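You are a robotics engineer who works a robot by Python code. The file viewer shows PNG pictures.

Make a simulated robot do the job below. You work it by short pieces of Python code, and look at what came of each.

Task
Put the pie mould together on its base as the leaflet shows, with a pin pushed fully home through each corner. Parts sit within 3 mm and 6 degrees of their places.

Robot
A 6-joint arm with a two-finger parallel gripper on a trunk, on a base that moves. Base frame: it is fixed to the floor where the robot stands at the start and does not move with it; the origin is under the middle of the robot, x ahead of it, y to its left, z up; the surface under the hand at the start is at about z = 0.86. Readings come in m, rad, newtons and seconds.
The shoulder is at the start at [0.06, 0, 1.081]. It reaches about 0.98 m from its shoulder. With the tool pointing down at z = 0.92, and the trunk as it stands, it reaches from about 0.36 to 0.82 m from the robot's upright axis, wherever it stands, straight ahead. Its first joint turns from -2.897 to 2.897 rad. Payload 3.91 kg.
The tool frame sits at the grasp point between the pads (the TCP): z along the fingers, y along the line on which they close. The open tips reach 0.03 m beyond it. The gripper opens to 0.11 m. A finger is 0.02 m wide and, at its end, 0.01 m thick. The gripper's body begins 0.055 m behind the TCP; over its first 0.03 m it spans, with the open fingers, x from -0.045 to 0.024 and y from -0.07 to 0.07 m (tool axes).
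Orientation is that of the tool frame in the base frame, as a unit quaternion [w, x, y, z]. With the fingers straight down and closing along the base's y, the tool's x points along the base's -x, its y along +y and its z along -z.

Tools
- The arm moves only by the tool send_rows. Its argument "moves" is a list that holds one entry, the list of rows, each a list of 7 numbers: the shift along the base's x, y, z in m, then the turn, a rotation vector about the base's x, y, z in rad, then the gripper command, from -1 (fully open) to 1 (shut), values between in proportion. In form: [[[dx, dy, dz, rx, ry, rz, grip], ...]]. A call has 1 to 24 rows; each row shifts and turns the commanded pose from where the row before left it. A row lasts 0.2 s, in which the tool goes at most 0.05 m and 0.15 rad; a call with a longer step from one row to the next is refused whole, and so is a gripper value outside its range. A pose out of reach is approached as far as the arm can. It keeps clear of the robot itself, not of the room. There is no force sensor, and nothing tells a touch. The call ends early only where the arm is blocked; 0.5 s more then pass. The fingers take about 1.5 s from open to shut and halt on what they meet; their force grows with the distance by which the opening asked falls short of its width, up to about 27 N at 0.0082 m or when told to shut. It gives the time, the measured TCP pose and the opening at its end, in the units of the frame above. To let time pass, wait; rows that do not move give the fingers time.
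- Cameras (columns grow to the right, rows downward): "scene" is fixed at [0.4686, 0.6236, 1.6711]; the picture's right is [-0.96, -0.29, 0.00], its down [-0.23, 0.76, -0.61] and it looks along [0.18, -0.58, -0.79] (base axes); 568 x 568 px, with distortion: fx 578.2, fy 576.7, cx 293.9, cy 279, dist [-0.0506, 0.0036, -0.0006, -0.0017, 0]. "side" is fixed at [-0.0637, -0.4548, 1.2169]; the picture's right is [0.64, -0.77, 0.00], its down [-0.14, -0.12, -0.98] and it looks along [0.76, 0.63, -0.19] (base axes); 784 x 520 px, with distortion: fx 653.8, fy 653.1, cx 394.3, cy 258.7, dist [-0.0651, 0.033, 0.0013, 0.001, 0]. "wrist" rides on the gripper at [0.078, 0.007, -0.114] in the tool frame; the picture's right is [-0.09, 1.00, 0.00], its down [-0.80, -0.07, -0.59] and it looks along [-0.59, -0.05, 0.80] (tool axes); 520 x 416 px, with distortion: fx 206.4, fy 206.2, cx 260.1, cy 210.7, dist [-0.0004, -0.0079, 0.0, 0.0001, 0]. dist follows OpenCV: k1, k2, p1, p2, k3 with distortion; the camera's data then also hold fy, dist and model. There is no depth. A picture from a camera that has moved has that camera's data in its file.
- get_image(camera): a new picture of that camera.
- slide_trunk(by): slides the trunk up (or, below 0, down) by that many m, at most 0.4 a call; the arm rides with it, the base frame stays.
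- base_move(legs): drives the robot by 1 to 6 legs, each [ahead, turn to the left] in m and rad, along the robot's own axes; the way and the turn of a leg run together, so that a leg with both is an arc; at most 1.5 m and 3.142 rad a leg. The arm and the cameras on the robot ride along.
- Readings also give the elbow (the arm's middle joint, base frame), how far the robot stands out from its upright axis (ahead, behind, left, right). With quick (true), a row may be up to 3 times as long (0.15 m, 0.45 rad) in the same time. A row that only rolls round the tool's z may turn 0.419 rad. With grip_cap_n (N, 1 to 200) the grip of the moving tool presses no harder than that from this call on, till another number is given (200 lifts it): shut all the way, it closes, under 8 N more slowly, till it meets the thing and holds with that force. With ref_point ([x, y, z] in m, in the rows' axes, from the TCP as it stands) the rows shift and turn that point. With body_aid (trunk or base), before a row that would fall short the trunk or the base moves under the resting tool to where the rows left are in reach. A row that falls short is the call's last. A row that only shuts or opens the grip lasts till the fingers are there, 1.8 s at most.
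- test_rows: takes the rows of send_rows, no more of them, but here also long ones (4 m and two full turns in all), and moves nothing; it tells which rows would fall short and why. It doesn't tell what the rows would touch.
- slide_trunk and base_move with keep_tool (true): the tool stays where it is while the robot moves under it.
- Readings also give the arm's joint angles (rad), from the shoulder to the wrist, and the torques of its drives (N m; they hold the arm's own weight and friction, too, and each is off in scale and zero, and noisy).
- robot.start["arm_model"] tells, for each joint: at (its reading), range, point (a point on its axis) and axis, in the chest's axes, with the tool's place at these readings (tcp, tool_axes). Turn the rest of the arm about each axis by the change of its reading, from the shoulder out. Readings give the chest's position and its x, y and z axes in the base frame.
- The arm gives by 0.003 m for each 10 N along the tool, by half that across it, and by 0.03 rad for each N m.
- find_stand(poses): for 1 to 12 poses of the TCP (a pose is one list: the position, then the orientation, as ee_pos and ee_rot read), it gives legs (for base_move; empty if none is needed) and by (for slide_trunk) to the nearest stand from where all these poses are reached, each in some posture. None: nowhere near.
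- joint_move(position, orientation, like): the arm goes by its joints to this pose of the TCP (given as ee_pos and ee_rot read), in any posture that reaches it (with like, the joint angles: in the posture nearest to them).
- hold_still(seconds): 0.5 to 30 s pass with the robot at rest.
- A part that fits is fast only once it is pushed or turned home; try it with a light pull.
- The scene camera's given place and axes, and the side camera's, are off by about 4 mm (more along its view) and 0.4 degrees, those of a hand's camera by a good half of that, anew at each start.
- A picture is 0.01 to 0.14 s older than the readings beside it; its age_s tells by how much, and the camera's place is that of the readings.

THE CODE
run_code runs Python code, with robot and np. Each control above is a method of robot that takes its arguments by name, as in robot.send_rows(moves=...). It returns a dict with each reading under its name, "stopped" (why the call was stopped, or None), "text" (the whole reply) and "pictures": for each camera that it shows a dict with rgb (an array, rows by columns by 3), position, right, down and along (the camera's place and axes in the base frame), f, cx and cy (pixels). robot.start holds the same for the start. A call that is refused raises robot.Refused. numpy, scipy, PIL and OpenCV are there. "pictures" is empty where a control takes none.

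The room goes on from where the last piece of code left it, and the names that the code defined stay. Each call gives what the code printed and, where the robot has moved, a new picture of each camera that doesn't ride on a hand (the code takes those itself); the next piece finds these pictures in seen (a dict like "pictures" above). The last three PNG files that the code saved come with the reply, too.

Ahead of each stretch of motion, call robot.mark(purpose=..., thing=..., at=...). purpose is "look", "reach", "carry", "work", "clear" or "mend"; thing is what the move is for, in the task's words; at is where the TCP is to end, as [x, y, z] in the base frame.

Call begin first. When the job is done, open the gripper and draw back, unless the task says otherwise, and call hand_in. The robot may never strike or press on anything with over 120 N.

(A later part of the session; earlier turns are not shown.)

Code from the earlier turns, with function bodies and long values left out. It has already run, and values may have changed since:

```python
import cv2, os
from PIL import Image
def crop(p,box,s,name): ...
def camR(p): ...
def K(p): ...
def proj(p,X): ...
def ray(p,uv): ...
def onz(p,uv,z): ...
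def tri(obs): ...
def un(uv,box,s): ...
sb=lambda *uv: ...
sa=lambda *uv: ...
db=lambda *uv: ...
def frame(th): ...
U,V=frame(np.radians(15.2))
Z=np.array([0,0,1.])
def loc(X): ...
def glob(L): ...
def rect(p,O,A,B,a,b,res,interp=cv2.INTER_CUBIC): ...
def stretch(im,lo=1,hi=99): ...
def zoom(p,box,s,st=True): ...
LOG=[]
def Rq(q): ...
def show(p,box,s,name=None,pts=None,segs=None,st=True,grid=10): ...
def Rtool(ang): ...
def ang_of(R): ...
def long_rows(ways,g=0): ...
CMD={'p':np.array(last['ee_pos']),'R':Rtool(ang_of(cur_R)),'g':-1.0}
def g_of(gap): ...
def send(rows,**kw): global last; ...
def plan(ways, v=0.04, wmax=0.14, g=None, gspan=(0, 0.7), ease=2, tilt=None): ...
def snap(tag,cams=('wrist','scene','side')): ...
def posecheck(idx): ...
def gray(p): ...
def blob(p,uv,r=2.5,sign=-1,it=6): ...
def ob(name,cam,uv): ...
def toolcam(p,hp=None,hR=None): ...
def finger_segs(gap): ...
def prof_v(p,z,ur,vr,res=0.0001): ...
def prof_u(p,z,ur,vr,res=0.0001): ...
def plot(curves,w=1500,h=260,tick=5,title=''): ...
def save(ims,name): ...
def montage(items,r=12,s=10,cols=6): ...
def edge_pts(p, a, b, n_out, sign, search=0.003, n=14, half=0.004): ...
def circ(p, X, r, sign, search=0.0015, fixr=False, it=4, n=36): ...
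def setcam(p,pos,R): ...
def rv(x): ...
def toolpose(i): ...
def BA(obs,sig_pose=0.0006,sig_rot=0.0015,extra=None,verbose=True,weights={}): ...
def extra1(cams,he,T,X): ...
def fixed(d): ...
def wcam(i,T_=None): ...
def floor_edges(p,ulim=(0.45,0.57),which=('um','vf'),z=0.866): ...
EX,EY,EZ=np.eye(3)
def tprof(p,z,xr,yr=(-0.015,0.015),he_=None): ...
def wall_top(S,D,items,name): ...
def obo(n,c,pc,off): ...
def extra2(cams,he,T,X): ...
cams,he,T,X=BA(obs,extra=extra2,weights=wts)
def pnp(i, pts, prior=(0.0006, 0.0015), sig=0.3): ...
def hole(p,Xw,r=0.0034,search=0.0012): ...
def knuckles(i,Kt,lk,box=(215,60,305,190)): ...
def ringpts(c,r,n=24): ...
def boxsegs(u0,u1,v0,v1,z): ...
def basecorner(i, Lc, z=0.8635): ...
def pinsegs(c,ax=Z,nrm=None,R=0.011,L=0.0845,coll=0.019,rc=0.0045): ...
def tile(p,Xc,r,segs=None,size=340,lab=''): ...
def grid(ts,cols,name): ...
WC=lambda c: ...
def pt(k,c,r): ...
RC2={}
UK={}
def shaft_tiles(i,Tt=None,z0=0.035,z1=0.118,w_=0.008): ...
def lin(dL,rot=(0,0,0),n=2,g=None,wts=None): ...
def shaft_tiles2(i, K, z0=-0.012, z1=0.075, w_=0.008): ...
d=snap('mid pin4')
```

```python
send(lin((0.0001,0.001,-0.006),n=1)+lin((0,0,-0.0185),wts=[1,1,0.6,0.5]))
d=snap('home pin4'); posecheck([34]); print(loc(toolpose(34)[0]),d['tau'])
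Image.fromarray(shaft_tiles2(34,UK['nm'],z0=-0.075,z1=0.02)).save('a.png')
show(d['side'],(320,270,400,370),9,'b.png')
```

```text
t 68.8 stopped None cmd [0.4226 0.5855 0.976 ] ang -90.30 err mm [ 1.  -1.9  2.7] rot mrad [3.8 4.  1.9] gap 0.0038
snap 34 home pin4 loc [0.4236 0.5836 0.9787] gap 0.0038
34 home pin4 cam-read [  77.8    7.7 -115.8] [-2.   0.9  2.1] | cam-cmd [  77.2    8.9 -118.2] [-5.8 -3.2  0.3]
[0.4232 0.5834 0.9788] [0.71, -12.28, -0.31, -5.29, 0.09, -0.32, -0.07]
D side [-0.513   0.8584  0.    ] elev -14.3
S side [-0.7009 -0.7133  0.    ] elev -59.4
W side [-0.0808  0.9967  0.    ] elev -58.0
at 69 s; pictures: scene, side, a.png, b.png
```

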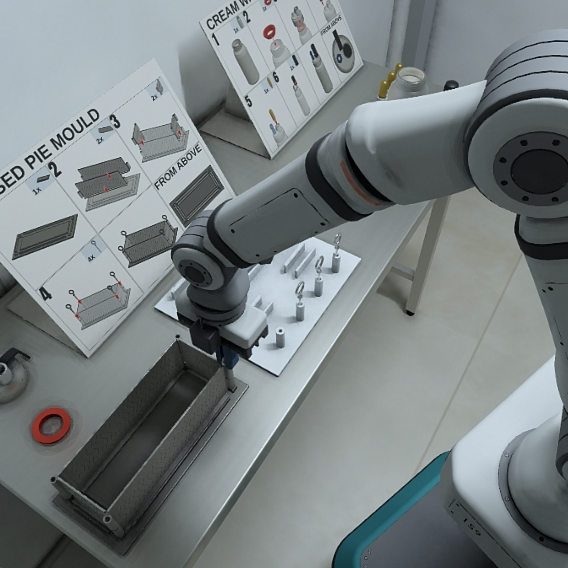

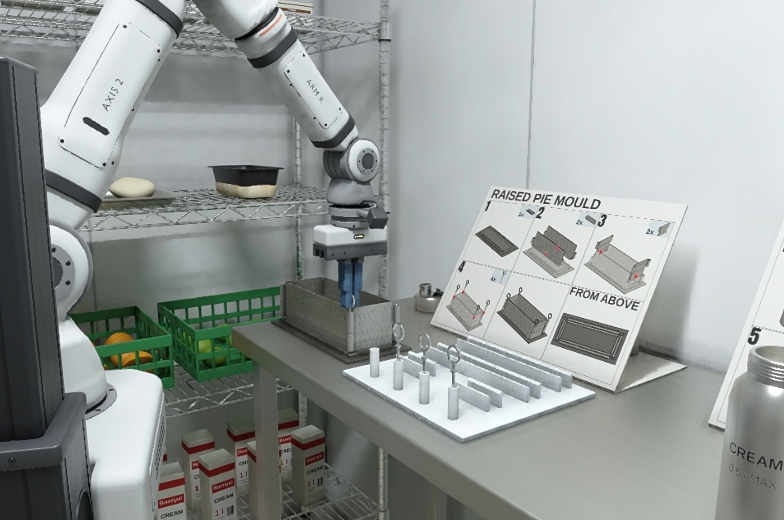

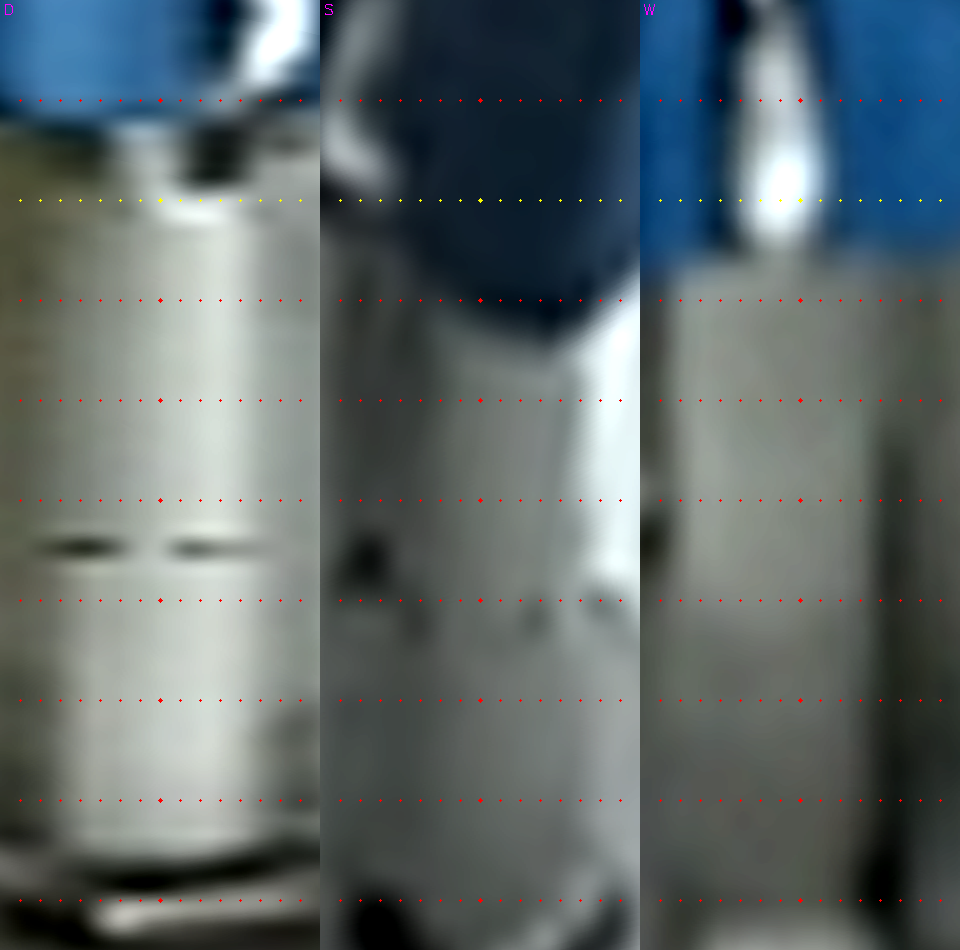

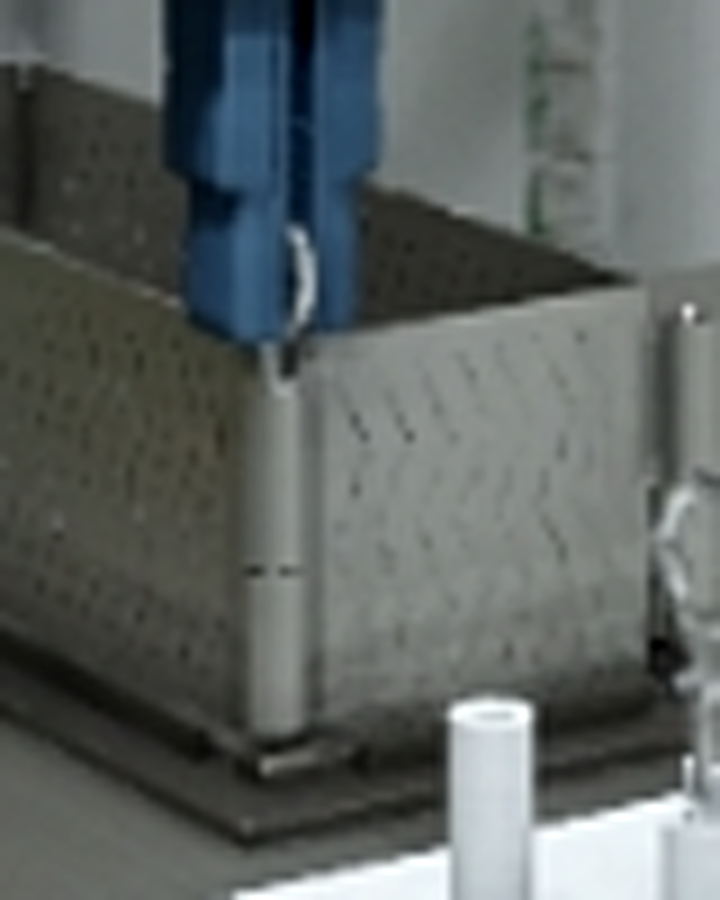

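```python
send(lin((0,0.0003,-0.003),n=1))
d=snap('press pin4'); posecheck([35]); print(loc(toolpose(35)[0]),d['tau'])
def shift(pa,pb,box):
    a=gray(pa)[box[1]:box[3],box[0]:box[2]].astype(np.float32); b=gray(pb)[box[1]:box[3],box[0]:box[2]].astype(np.float32)
    M=np.eye(2,3,dtype=np.float32)
    try: cc,M=cv2.findTransformECC(a,b,M,cv2.MOTION_TRANSLATION,(3,100,1e-6),None,1)
    except cv2.error: return None
    return np.round(M[:,2],2),round(cc,3)
print('hand',shift(LOG[34]['side'],LOG[35]['side'],(310,226,392,262)),'far knuckle',shift(LOG[34]['side'],LOG[35]['side'],(384,296,404,322)),shift(LOG[31]['side'],LOG[35]['side'],(384,296,404,322)),'far end',shift(LOG[31]['side'],LOG[35]['side'],(276,272,310,300)))
Image.fromarray(np.hstack([shaft_tiles2(i,UK['nm'],z0=-0.075,z1=0.02)[:,:320] for i in (29,34,35)])).save('a.png')
Image.fromarray(np.hstack([show(LOG[i]['side'],(330,280,405,365),6) for i in (31,34,35)])).save('b.png')
```

```text
t 69.3 stopped None cmd [0.4226 0.5858 0.973 ] ang -90.30 err mm [ 1.  -2.4  5.6] rot mrad [2.6 5.6 1.9] gap 0.0038
snap 35 press pin4 loc [0.4236 0.5834 0.9786] gap 0.0038
35 press pin4 cam-read [  77.8    7.  -116.6] [0.2 2.9 1.8] | cam-cmd [  77.3    9.  -121.8] [-2.4 -2.7  0. ]
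[0.4231 0.5836 0.979 ] [0.12, -9.18, -0.43, -3.31, 0.12, -0.32, -0.07]
hand (array([-0.17,  0.22], dtype=float32), 0.991) far knuckle (array([-0.01,  0.03], dtype=float32), 0.996) (array([-0.17,  0.07], dtype=float32), 0.929) far end (array([0.08, 0.06], dtype=float32), 0.972)
D side [-0.513   0.8584  0.    ] elev -14.3
S side [-0.7009 -0.7133  0.    ] elev -59.4
W side [-0.1357  0.9907  0.    ] elev -35.0
D side [-0.513   0.8584  0.    ] elev -14.3
S side [-0.7009 -0.7133  0.    ] elev -59.4
W side [-0.0808  0.9967  0.    ] elev -58.0
D side [-0.513   0.8584  0.    ] elev -14.3
S side [-0.7009 -0.7133  0.    ] elev -59.4
W side [-0.0815  0.9967  0.    ] elev -58.0
at 69 s; pictures: scene, side, a.png, b.png
```

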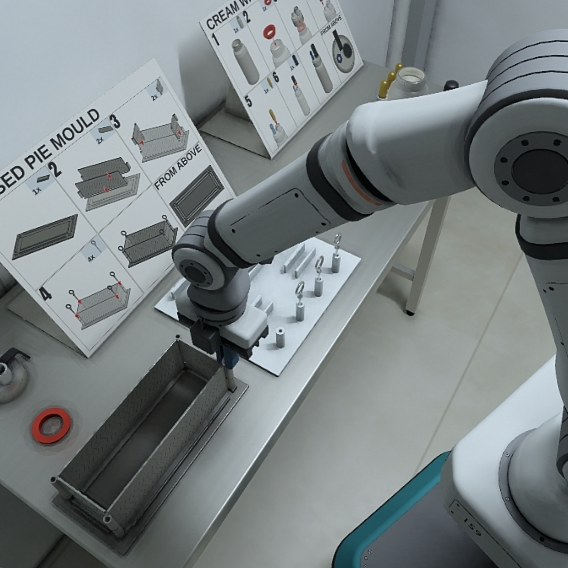

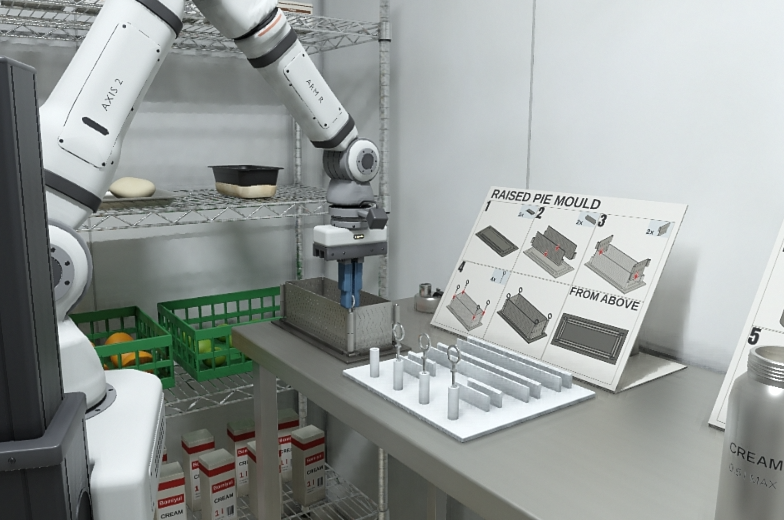

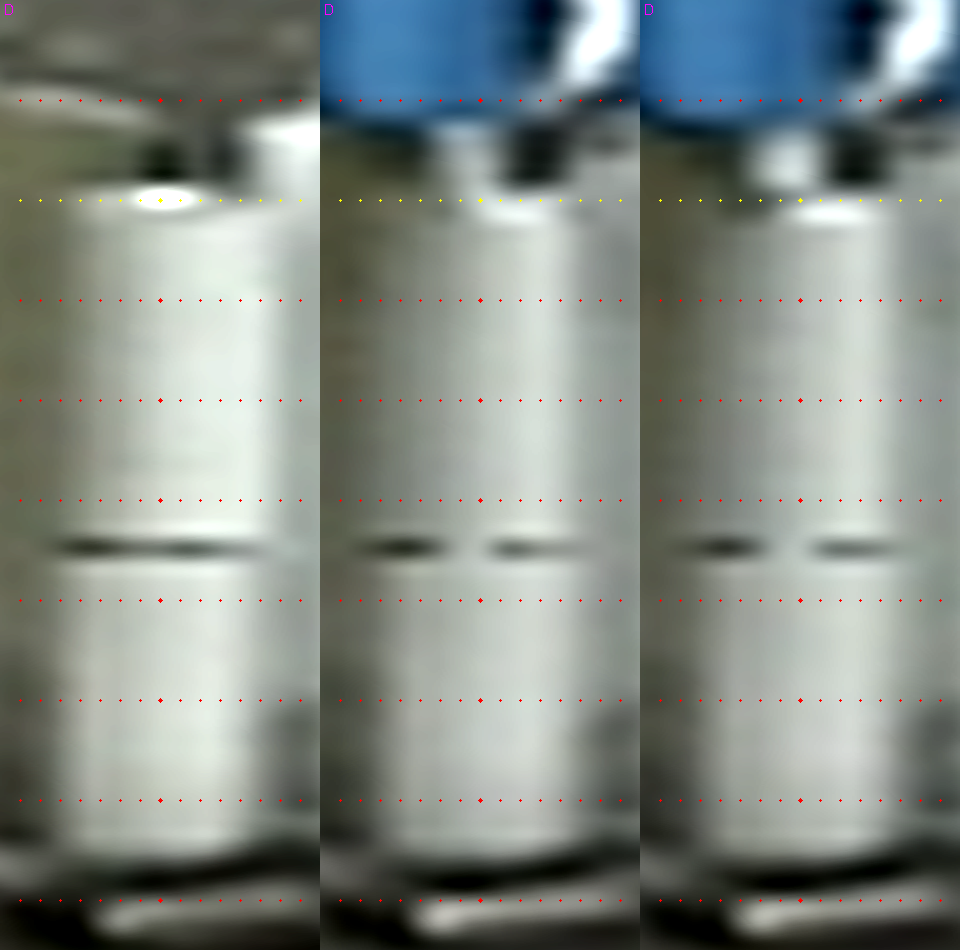

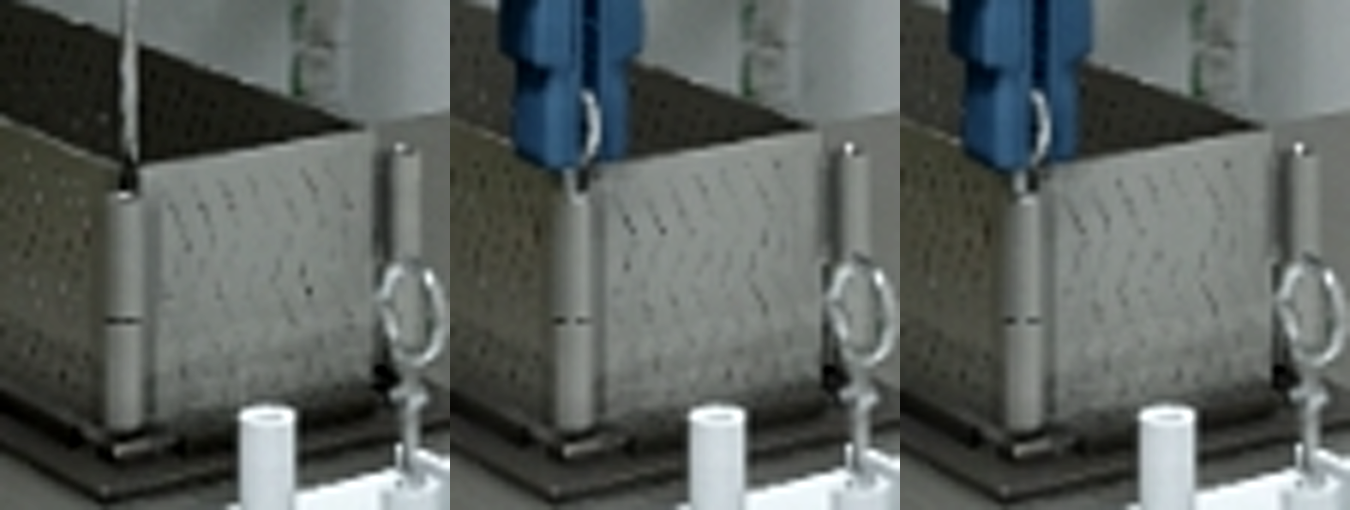

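```python
send(lin((0,-0.0010,0.0078),n=2))
d=snap('pull pin4'); posecheck([36]); print(loc(toolpose(36)[0]),d['tau'])
print('hand',shift(LOG[34]['side'],LOG[36]['side'],(310,226,392,262)),'knuckle gap',shift(LOG[34]['side'],LOG[36]['side'],(343,325,362,350)),'far knuckle',shift(LOG[34]['side'],LOG[36]['side'],(384,296,404,322)),'base',shift(LOG[34]['side'],LOG[36]['side'],(335,352,362,366)))
Image.fromarray(np.hstack([shaft_tiles2(i,UK['nm'],z0=-0.075,z1=0.02)[:,:320] for i in (34,35,36)])).save('a.png')
```

```text
t 69.9 stopped None cmd [0.4226 0.5848 0.9808] ang -90.30 err mm [ 1.  -1.7 -1.8] rot mrad [2.6 5.6 1.9] gap 0.0038
snap 36 pull pin4 loc [0.4236 0.5831 0.979 ] gap 0.0038
36 pull pin4 cam-read [  77.8    7.  -116.6] [0.2 2.8 1.7] | cam-cmd [  77.5    8.2 -114.4] [-2.4 -2.9 -0.1]
[0.4231 0.5834 0.9794] [0.62, -15.61, -0.24, -5.95, 0.08, 0.44, -0.05]
hand (array([-0.5 , -0.05], dtype=float32), 0.996) knuckle gap (array([ 0.01, -0.13], dtype=float32), 0.982) far knuckle (array([-0.18, -0.3 ], dtype=float32), 0.871) base (array([0.08, 0.02], dtype=float32), 0.991)
D side [-0.513   0.8584  0.    ] elev -14.3
S side [-0.7009 -0.7133  0.    ] elev -59.4
W side [-0.0808  0.9967  0.    ] elev -58.0
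D side [-0.513   0.8584  0.    ] elev -14.3
S side [-0.7009 -0.7133  0.    ] elev -59.4
W side [-0.0815  0.9967  0.    ] elev -58.0
D side [-0.513   0.8584  0.    ] elev -14.3
S side [-0.7009 -0.7133  0.    ] elev -59.4
W side [-0.0842  0.9965  0.    ] elev -58.1
at 70 s; pictures: scene, side, a.png
```

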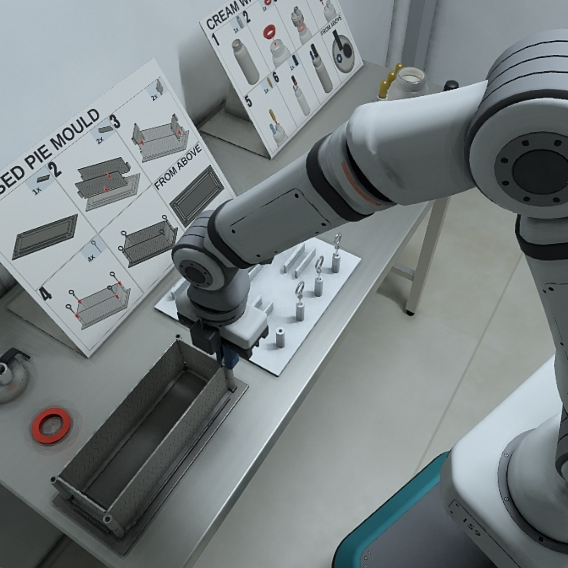

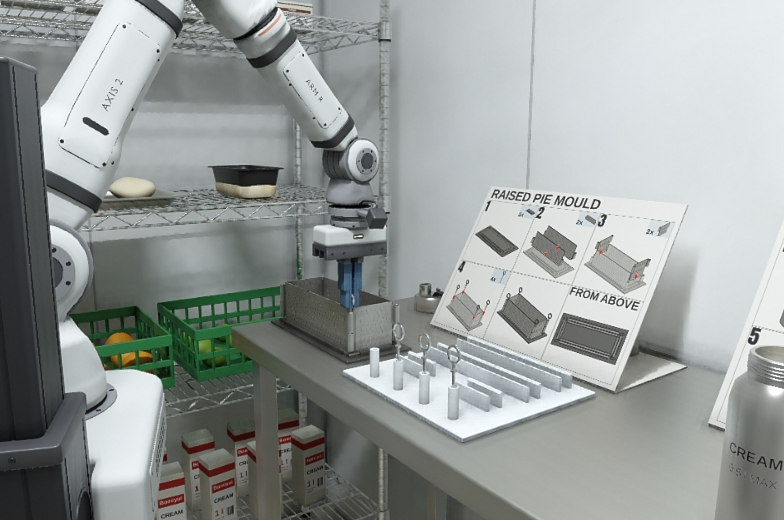

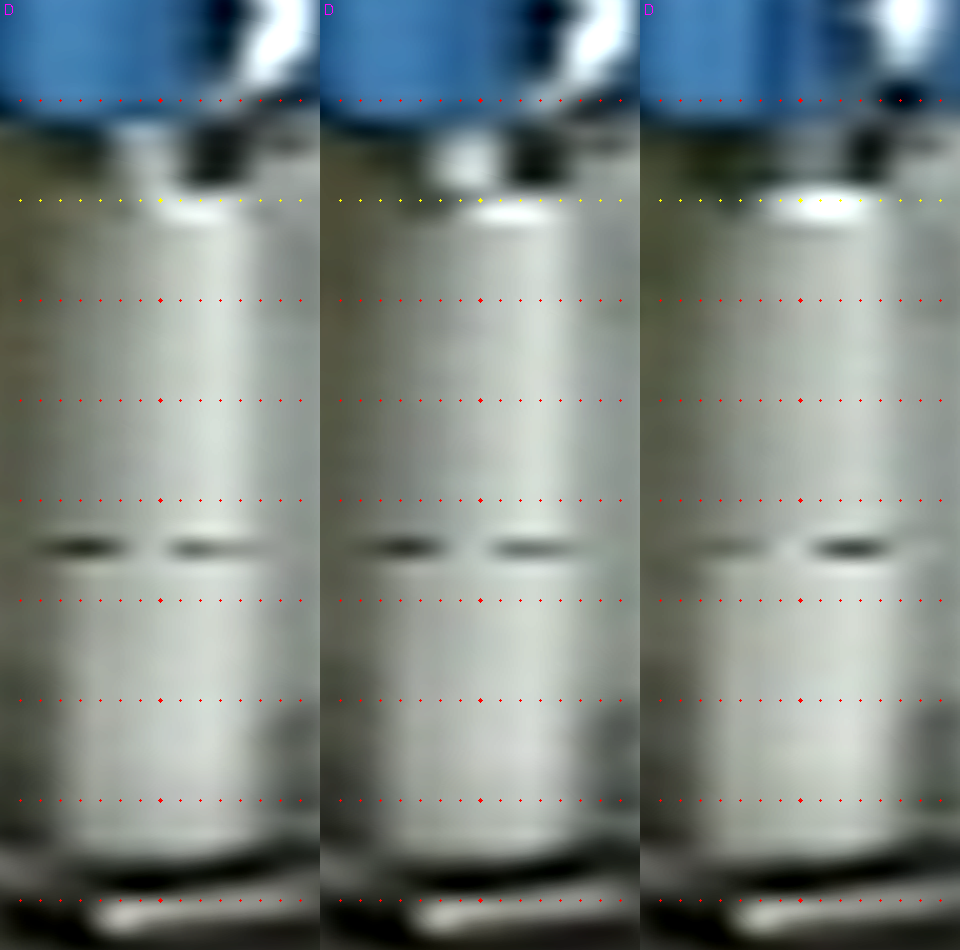

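```python
send(lin((0,0,0.0025),n=1))
d=snap('pull2 pin4'); posecheck([37]); print(loc(toolpose(37)[0]),d['tau'])
print('hand',shift(LOG[34]['side'],LOG[37]['side'],(310,226,392,262)),'knuckle gap',shift(LOG[34]['side'],LOG[37]['side'],(343,325,362,350)),'far knuckle',shift(LOG[34]['side'],LOG[37]['side'],(384,296,404,322)),'base',shift(LOG[34]['side'],LOG[37]['side'],(335,352,362,366)))
Image.fromarray(np.hstack([shaft_tiles2(i,UK['nm'],z0=-0.075,z1=0.02)[:,:320] for i in (35,36,37)])).save('a.png')
```

```text
t 70.5 stopped None cmd [0.4226 0.5848 0.9833] ang -90.30 err mm [ 0.7 -1.6  0.9] rot mrad [2.2 2.8 1.9] gap 0.0038
snap 37 pull2 pin4 loc [0.4233 0.5832 0.9842] gap 0.0038
37 pull2 pin4 cam-read [  76.9    6.6 -114.2] [-1.4  1.3 -0. ] | cam-cmd [  76.5    7.8 -114.9] [-3.7 -1.5 -1.9]
[0.4234 0.5835 0.9835] [-0.21, -15.53, -0.35, -6.99, 0.09, 0.3, -0.01]
hand (array([-0.67, -2.2 ], dtype=float32), 0.984) knuckle gap (array([-0.01, -0.01], dtype=float32), 0.994) far knuckle (array([-0.02, -0.02], dtype=float32), 0.992) base (array([0.03, 0.02], dtype=float32), 0.997)
D side [-0.513   0.8584  0.    ] elev -14.3
S side [-0.7009 -0.7133  0.    ] elev -59.4
W side [-0.0815  0.9967  0.    ] elev -58.0
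D side [-0.513   0.8584  0.    ] elev -14.3
S side [-0.7009 -0.7133  0.    ] elev -59.4
W side [-0.0842  0.9965  0.    ] elev -58.1
D side [-0.513   0.8584  0.    ] elev -14.3
S side [-0.7009 -0.7133  0.    ] elev -59.4
W side [-0.0822  0.9966  0.    ] elev -59.0
at 71 s; pictures: scene, side, a.png
```

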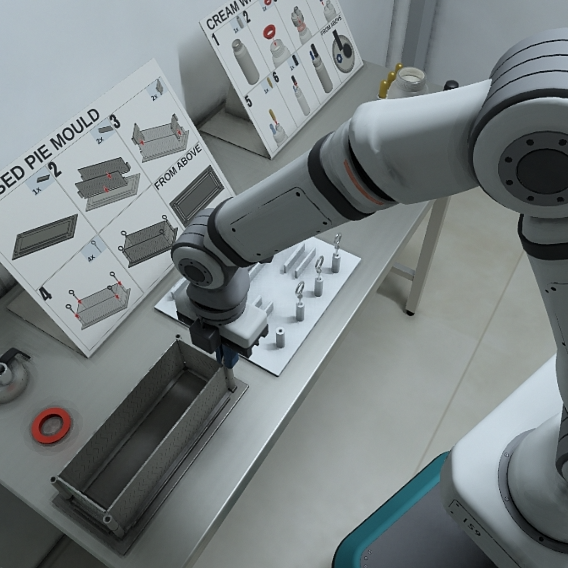

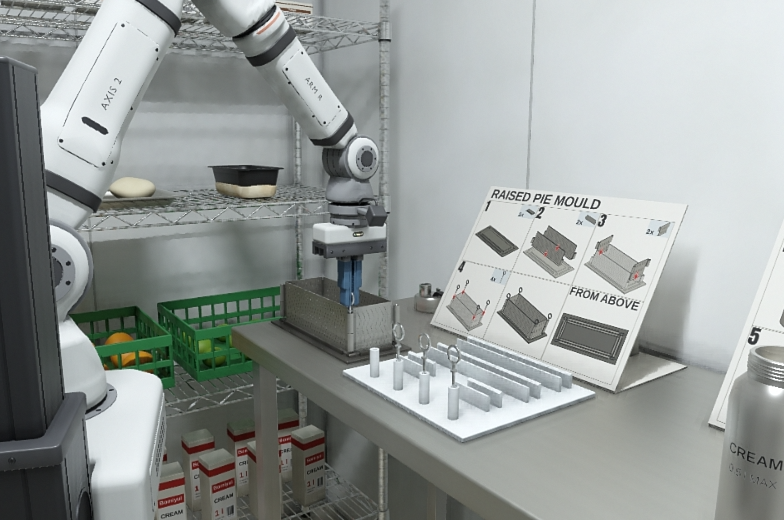

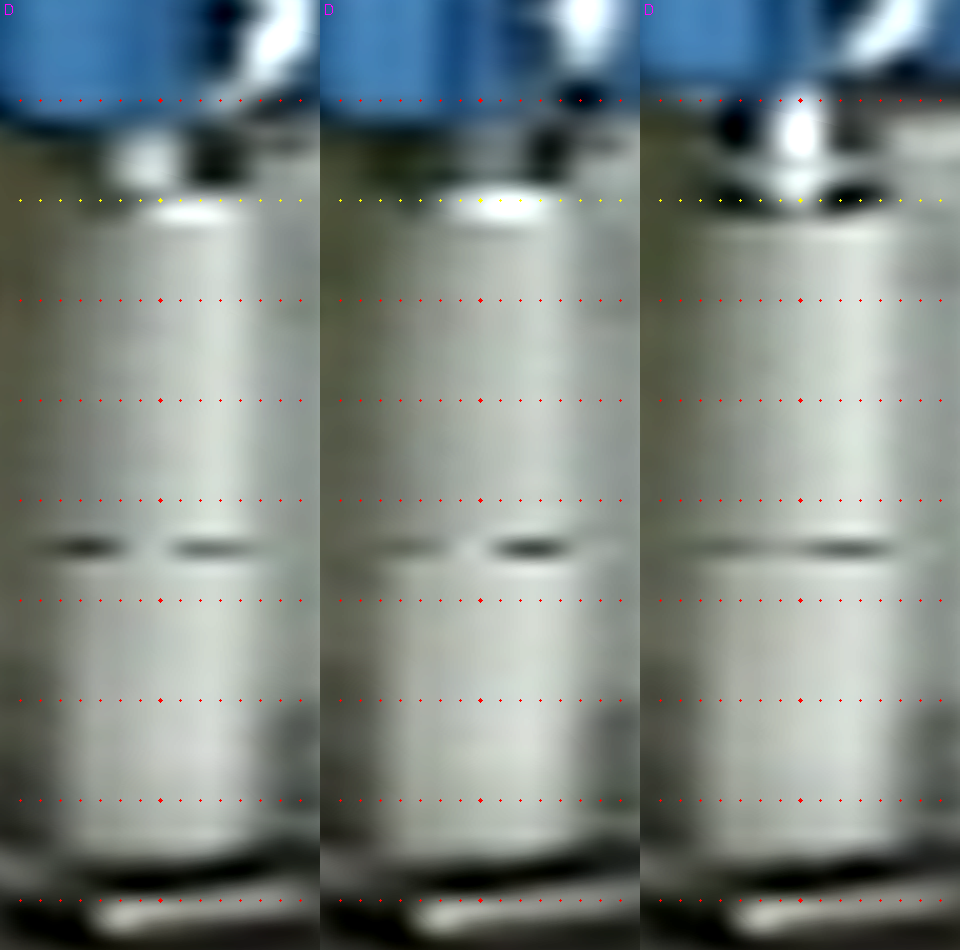

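```python
robot.mark(purpose='work',thing='first pin (push home)',at=glob([0.4228,0.585,0.978]).tolist())
send(lin((0.0003,0.0012,-0.0133),wts=[1,1,0.7]))
d=snap('press2 pin4'); print(loc(toolpose(38)[0]),d['tau'])
print('hand',shift(LOG[35]['side'],LOG[38]['side'],(310,226,392,262)),'knuckle gap',shift(LOG[35]['side'],LOG[38]['side'],(343,325,362,350)),'far knuckle',shift(LOG[35]['side'],LOG[38]['side'],(384,296,404,322)),'base',shift(LOG[35]['side'],LOG[38]['side'],(335,352,362,366)))
Image.fromarray(np.hstack([shaft_tiles2(i,UK['nm'],z0=-0.075,z1=0.02)[:,:320] for i in (35,37,38)])).save('a.png')
```

```text
t 71.4 stopped None cmd [0.4229 0.586  0.97  ] ang -90.30 err mm [ 0.6 -1.8  9.6] rot mrad [2.2 2.8 0.7] gap 0.0038
snap 38 press2 pin4 loc [0.4235 0.5842 0.9796] gap 0.0038
[0.4232 0.5838 0.979 ] [-0.39, -6.07, -0.3, -2.94, 0.11, -0.98, 0.0]
hand (array([-0.31, -0.18], dtype=float32), 0.99) knuckle gap (array([-0.02,  0.02], dtype=float32), 0.997) far knuckle (array([ 0.01, -0.02], dtype=float32), 0.995) base (array([-0.,  0.], dtype=float32), 0.996)
D side [-0.513   0.8584  0.    ] elev -14.3
S side [-0.7009 -0.7133  0.    ] elev -59.4
W side [-0.0815  0.9967  0.    ] elev -58.0
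D side [-0.513   0.8584  0.    ] elev -14.3
S side [-0.7009 -0.7133  0.    ] elev -59.4
W side [-0.0822  0.9966  0.    ] elev -59.0
D side [-0.513   0.8584  0.    ] elev -14.3
S side [-0.7009 -0.7133  0.    ] elev -59.4
W side [-0.0785  0.9969  0.    ] elev -58.2
at 71 s; pictures: scene, side, a.png
```

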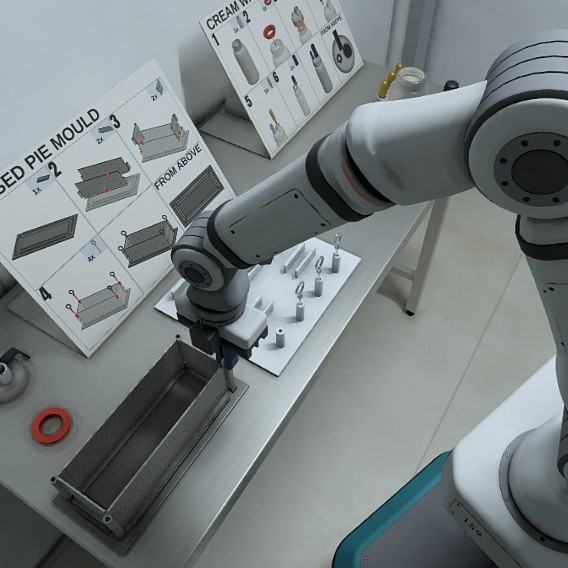

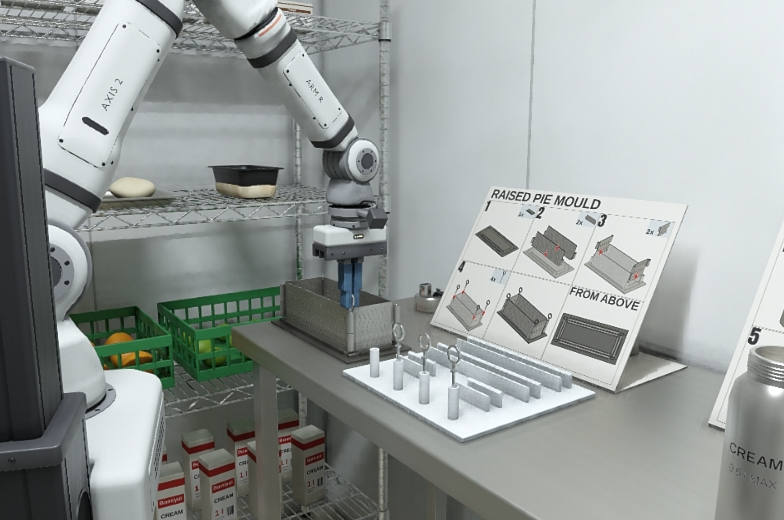

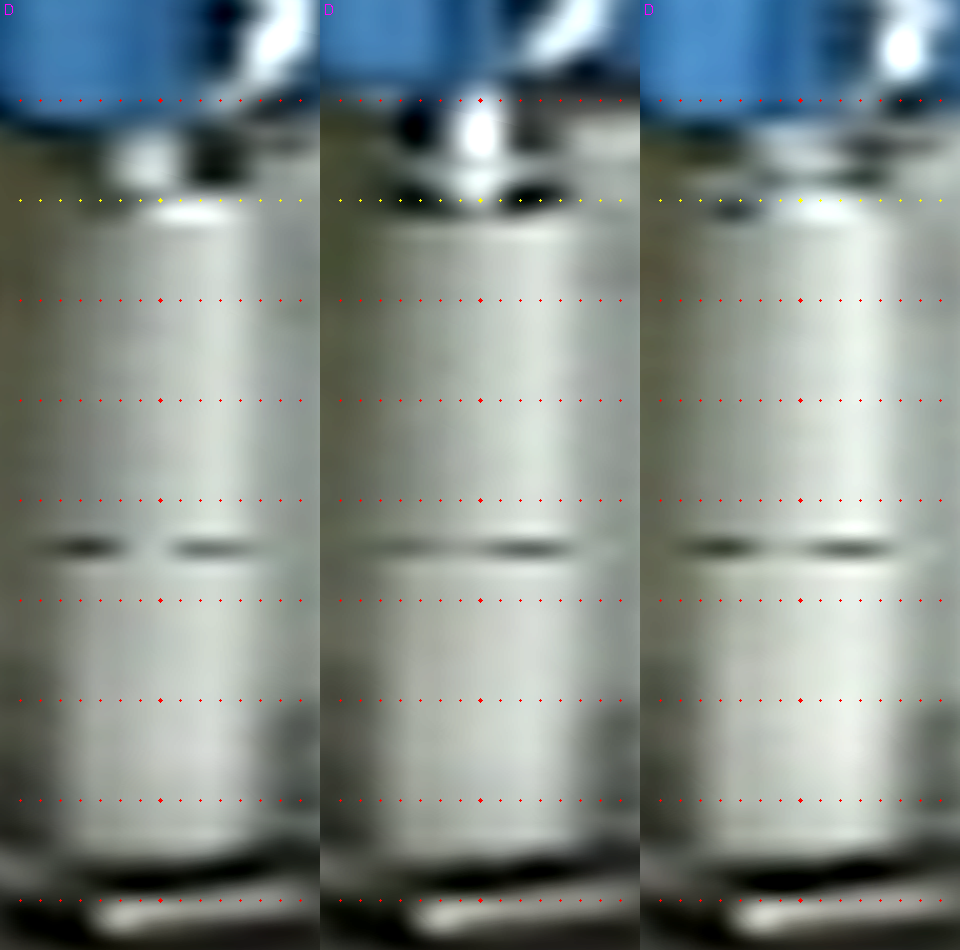

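```python
robot.mark(purpose='clear',thing='first pin',at=glob([0.4229,0.585,1.012]).tolist())
send(lin((0,-0.0010,0.0078),n=1)+[[0,0,0,0,0,0,g_of(0.018)]])
d=snap('open pin4'); print(loc(toolpose(39)[0]),d['tau'])
Image.fromarray(np.hstack([shaft_tiles2(i,UK['nm'],z0=-0.045,z1=0.04,w_=0.012)[:,:480] for i in (35,38,39)])).save('a.png')
show(d['side'],(320,270,400,370),9,'b.png')
```

```text
t 72.1 stopped None cmd [0.4229 0.585  0.9778] ang -90.30 err mm [ 1.4 -1.4  1.3] rot mrad [2.2 2.8 0.7] gap 0.0184
snap 39 open pin4 loc [0.4243 0.5836 0.9791] gap 0.0184
[0.4236 0.5837 0.9776] [0.06, -15.8, -0.21, -6.61, 0.24, -0.13, -0.1]
D side [-0.513   0.8584  0.    ] elev -14.3
S side [-0.7009 -0.7133  0.    ] elev -59.4
W side [-0.0815  0.9967  0.    ] elev -58.0
D side [-0.513   0.8584  0.    ] elev -14.3
S side [-0.7009 -0.7133  0.    ] elev -59.4
W side [-0.0785  0.9969  0.    ] elev -58.2
D side [-0.513   0.8584  0.    ] elev -14.3
S side [-0.7009 -0.7133  0.    ] elev -59.4
W side [-0.0796  0.9968  0.    ] elev -58.1
at 72 s; pictures: scene, side, a.png, b.png
```

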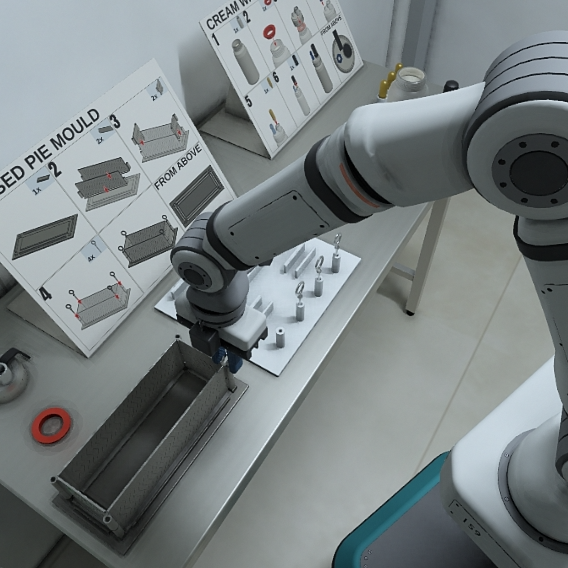

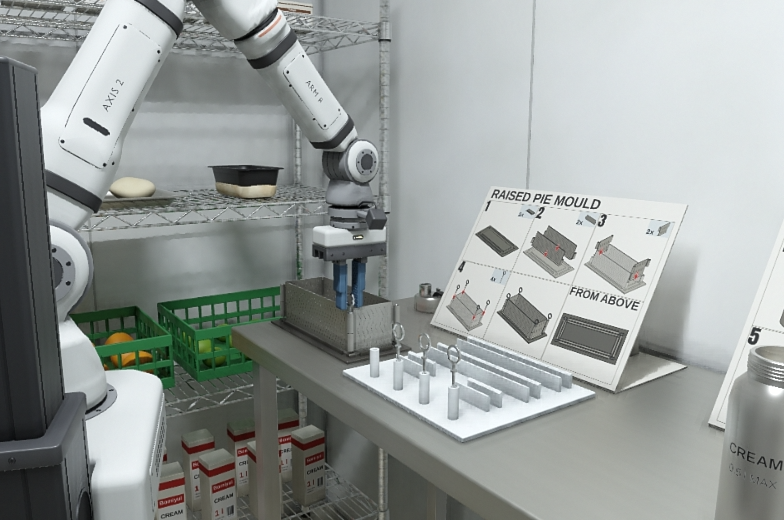

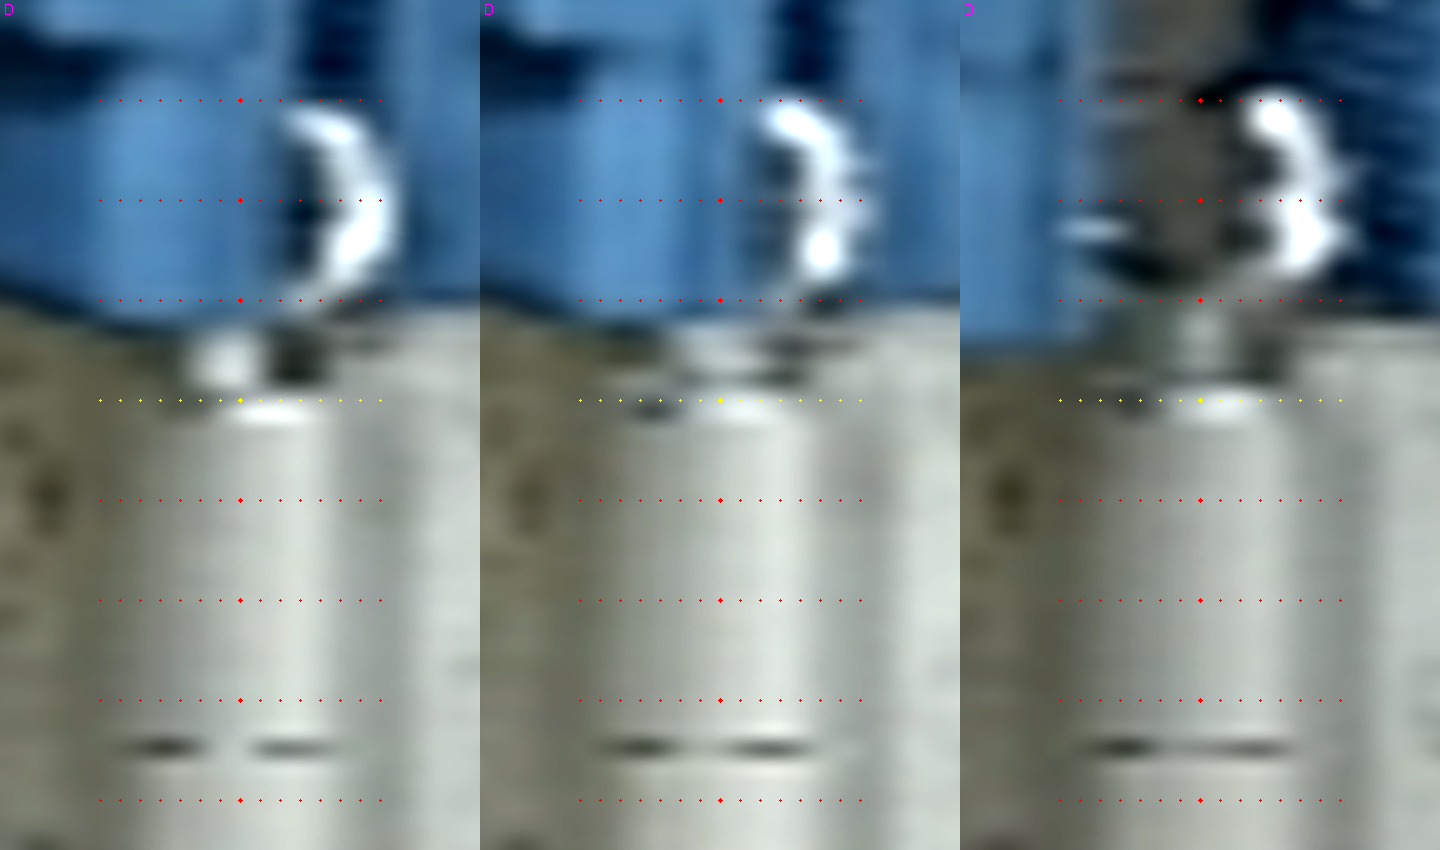

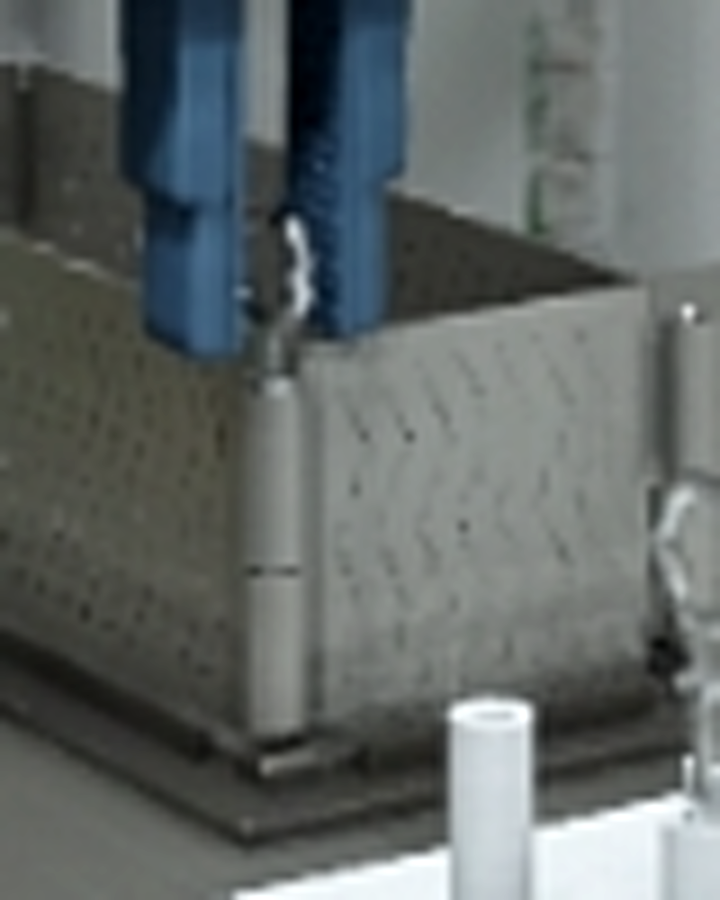

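```python
Image.fromarray(np.hstack([show(LOG[i]['wrist'],(240,140,282,215),8) for i in (33,35,38,39)])).save('a.png')
def avgimg(cam,n=8):
    ps=[robot.get_image(camera=cam)['pictures'][cam] for _ in range(n)]
    q=dict(ps[0]); q['rgb']=np.mean([p['rgb'].astype(float) for p in ps],0).astype(np.uint8); return q
for i in (34,35,36,37,38,39):
    print(i,'ring',shift(LOG[39]['side'],LOG[i]['side'],(350,292,357,306)),'hand',shift(LOG[38]['side'],LOG[i]['side'],(310,226,392,250)),'wall top',shift(LOG[31]['side'],LOG[i]['side'],(366,298,388,312)),'wrist bg',shift(LOG[38]['wrist'],LOG[i]['wrist'],(150,95,300,135)))
```

```text
34 ring (array([0.53, 0.93], dtype=float32), 0.859) hand (array([ 0.44, -0.04], dtype=float32), 0.988) wall top (array([-0.02,  0.  ], dtype=float32), 0.996) wrist bg (array([-0.93,  0.82], dtype=float32), 0.995)
35 ring (array([0.5, 0.9], dtype=float32), 0.867) hand (array([0.3 , 0.18], dtype=float32), 0.989) wall top (array([-0.14,  0.06], dtype=float32), 0.993) wrist bg (array([-0.7 ,  0.86], dtype=float32), 0.995)
36 ring (array([0.18, 0.11], dtype=float32), 0.832) hand (array([-0.1, -0.1], dtype=float32), 0.994) wall top (array([-0.29, -0.2 ], dtype=float32), 0.969) wrist bg (array([0.11, 0.3 ], dtype=float32), 0.96)
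37 ring (array([-0.06, -1.4 ], dtype=float32), 0.823) hand (array([-0.3 , -2.22], dtype=float32), 0.972) wall top (array([-0.09, -0.01], dtype=float32), 0.995) wrist bg (array([-0.48, -0.63], dtype=float32), 0.937)
38 ring (array([0.22, 0.38], dtype=float32), 0.821) hand (array([-0., -0.], dtype=float32), 1.0) wall top (array([-0.05,  0.08], dtype=float32), 0.994) wrist bg (array([-0., -0.], dtype=float32), 1.0)
39 ring (array([-0., -0.], dtype=float32), 1.0) hand (array([-0.49,  0.75], dtype=float32), 0.992) wall top (array([0.03, 0.01], dtype=float32), 0.996) wrist bg (array([-0.52, -0.74], dtype=float32), 0.932)
at 72 s; pictures: a.png
```

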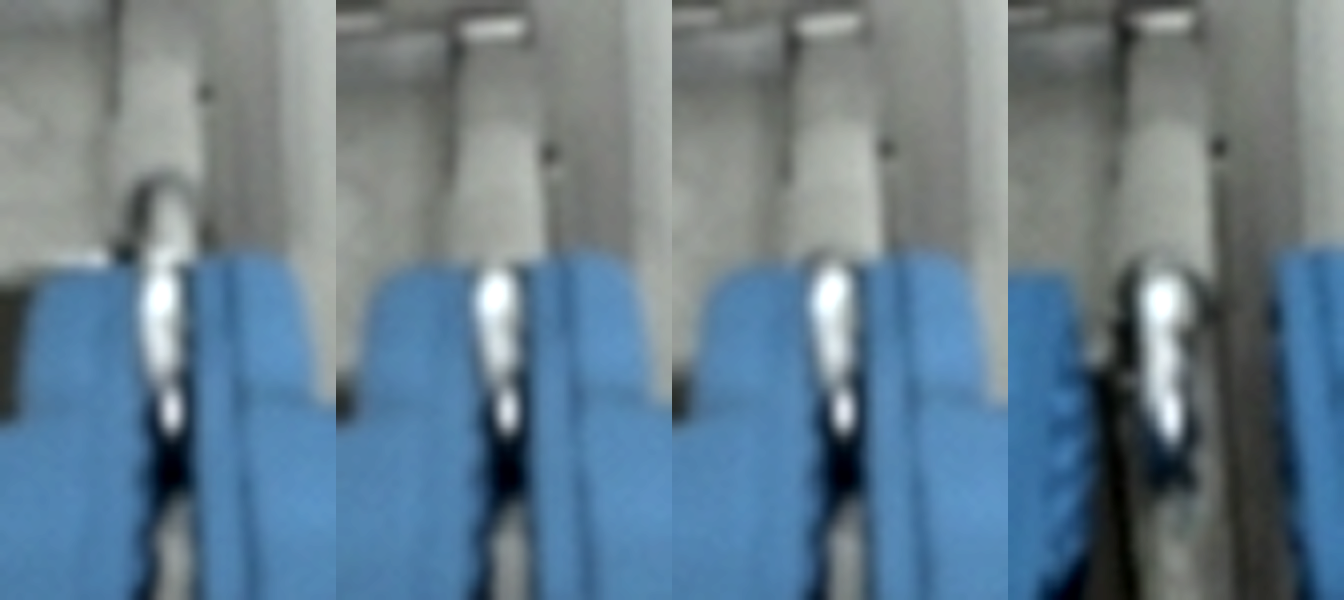

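```python
def tilt_now(): return float(np.arcsin(CMD['R'][:,2]@U))   # + : fingers point towards +u
def with_tilt(rows,to,span=(0.25,0.85)):
    n=len(rows); f=np.clip((np.arange(n+1)/n-span[0])/(span[1]-span[0]),0,1); dt=to-tilt_now()
    return [list(r[:3])+list(np.array(r[3:6])+V*dt*(f[i+1]-f[i]))+[r[6]] for i,r in enumerate(rows)]
print(tilt_now())
A0=ang_of(CMD['R'])
def goto_pin(k,lean,via):
    c=loc(RC2[k]); t=np.array([c[0]-0.0005+0.02*lean,c[1]+0.001,0.971])
    robot.mark(purpose='reach',thing='next pin',at=glob(t).tolist())
    a=ang_of(CMD['R']); c0=loc(CMD['p'])
    send(with_tilt(plan([(c0[0],c0[1],1.008,a)]+[(*w_,a) for w_ in via]+[(t[0]+0.0008,t[1],1.004,a),(t[0],t[1],t[2],a)]),-lean))
    d=snap('astride pin%d'%k); i=len(LOG)-1; print(loc(toolpose(i)[0])); p=wcam(i)
    Image.fromarray(np.hstack([show(p,(220,100,305,240),7),show(toolcam(d['wrist'],*he),(220,100,305,240),7,segs=pinsegs([0,0,0.0196],ax=[0,0,-1],nrm=EY,L=0.042))])).save('a.png')
    return d
d=goto_pin(3,0.016,[(0.395,0.582,1.028),(0.29,0.569,1.026)])
S40,D40=fixed(d)
grid([tile(D40,UK['nm']+0.005*Z,30,None,600),tile(D40,UK['nm']+0.005*Z,30,pinsegs(UK['nm']+0.021*Z,L=0.02,coll=0.02),600),tile(D40,RC2[3]-0.005*Z,30,None,600),tile(S40,UK['nm']+0.005*Z,24,None,600)],2,'b.png')
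for n in ('fm','np','fp'):
    b=blob(S40,proj(S40,UK[n])[0],2.8); Xn=onz(S40,b,0.938)[0]; print(n,loc(Xn)*1e3,loc(Xn-UK[n])*1e3); UK[n]=Xn
```

```text
0.023999999999999962
t 74.4 stopped None cmd [0.2607 0.5662 0.971 ] ang -90.30 err mm [-0.2 -1.2 -0.2] rot mrad [ 0.9  1.6 -0.9] gap 0.0184
snap 40 astride pin3 loc [0.2605 0.565  0.9708] gap 0.0184
[0.2605 0.5653 0.9707]
fm [424.4488 676.3766 938.    ] [ 0.0427 -0.6181  0.    ]
np [674.969  583.2669 938.    ] [-0.0029 -0.0041  0.    ]
fp [675.9843 675.1441 938.    ] [ 0.0252 -0.0313  0.    ]
at 74 s; pictures: scene, side, a.png, b.png
```

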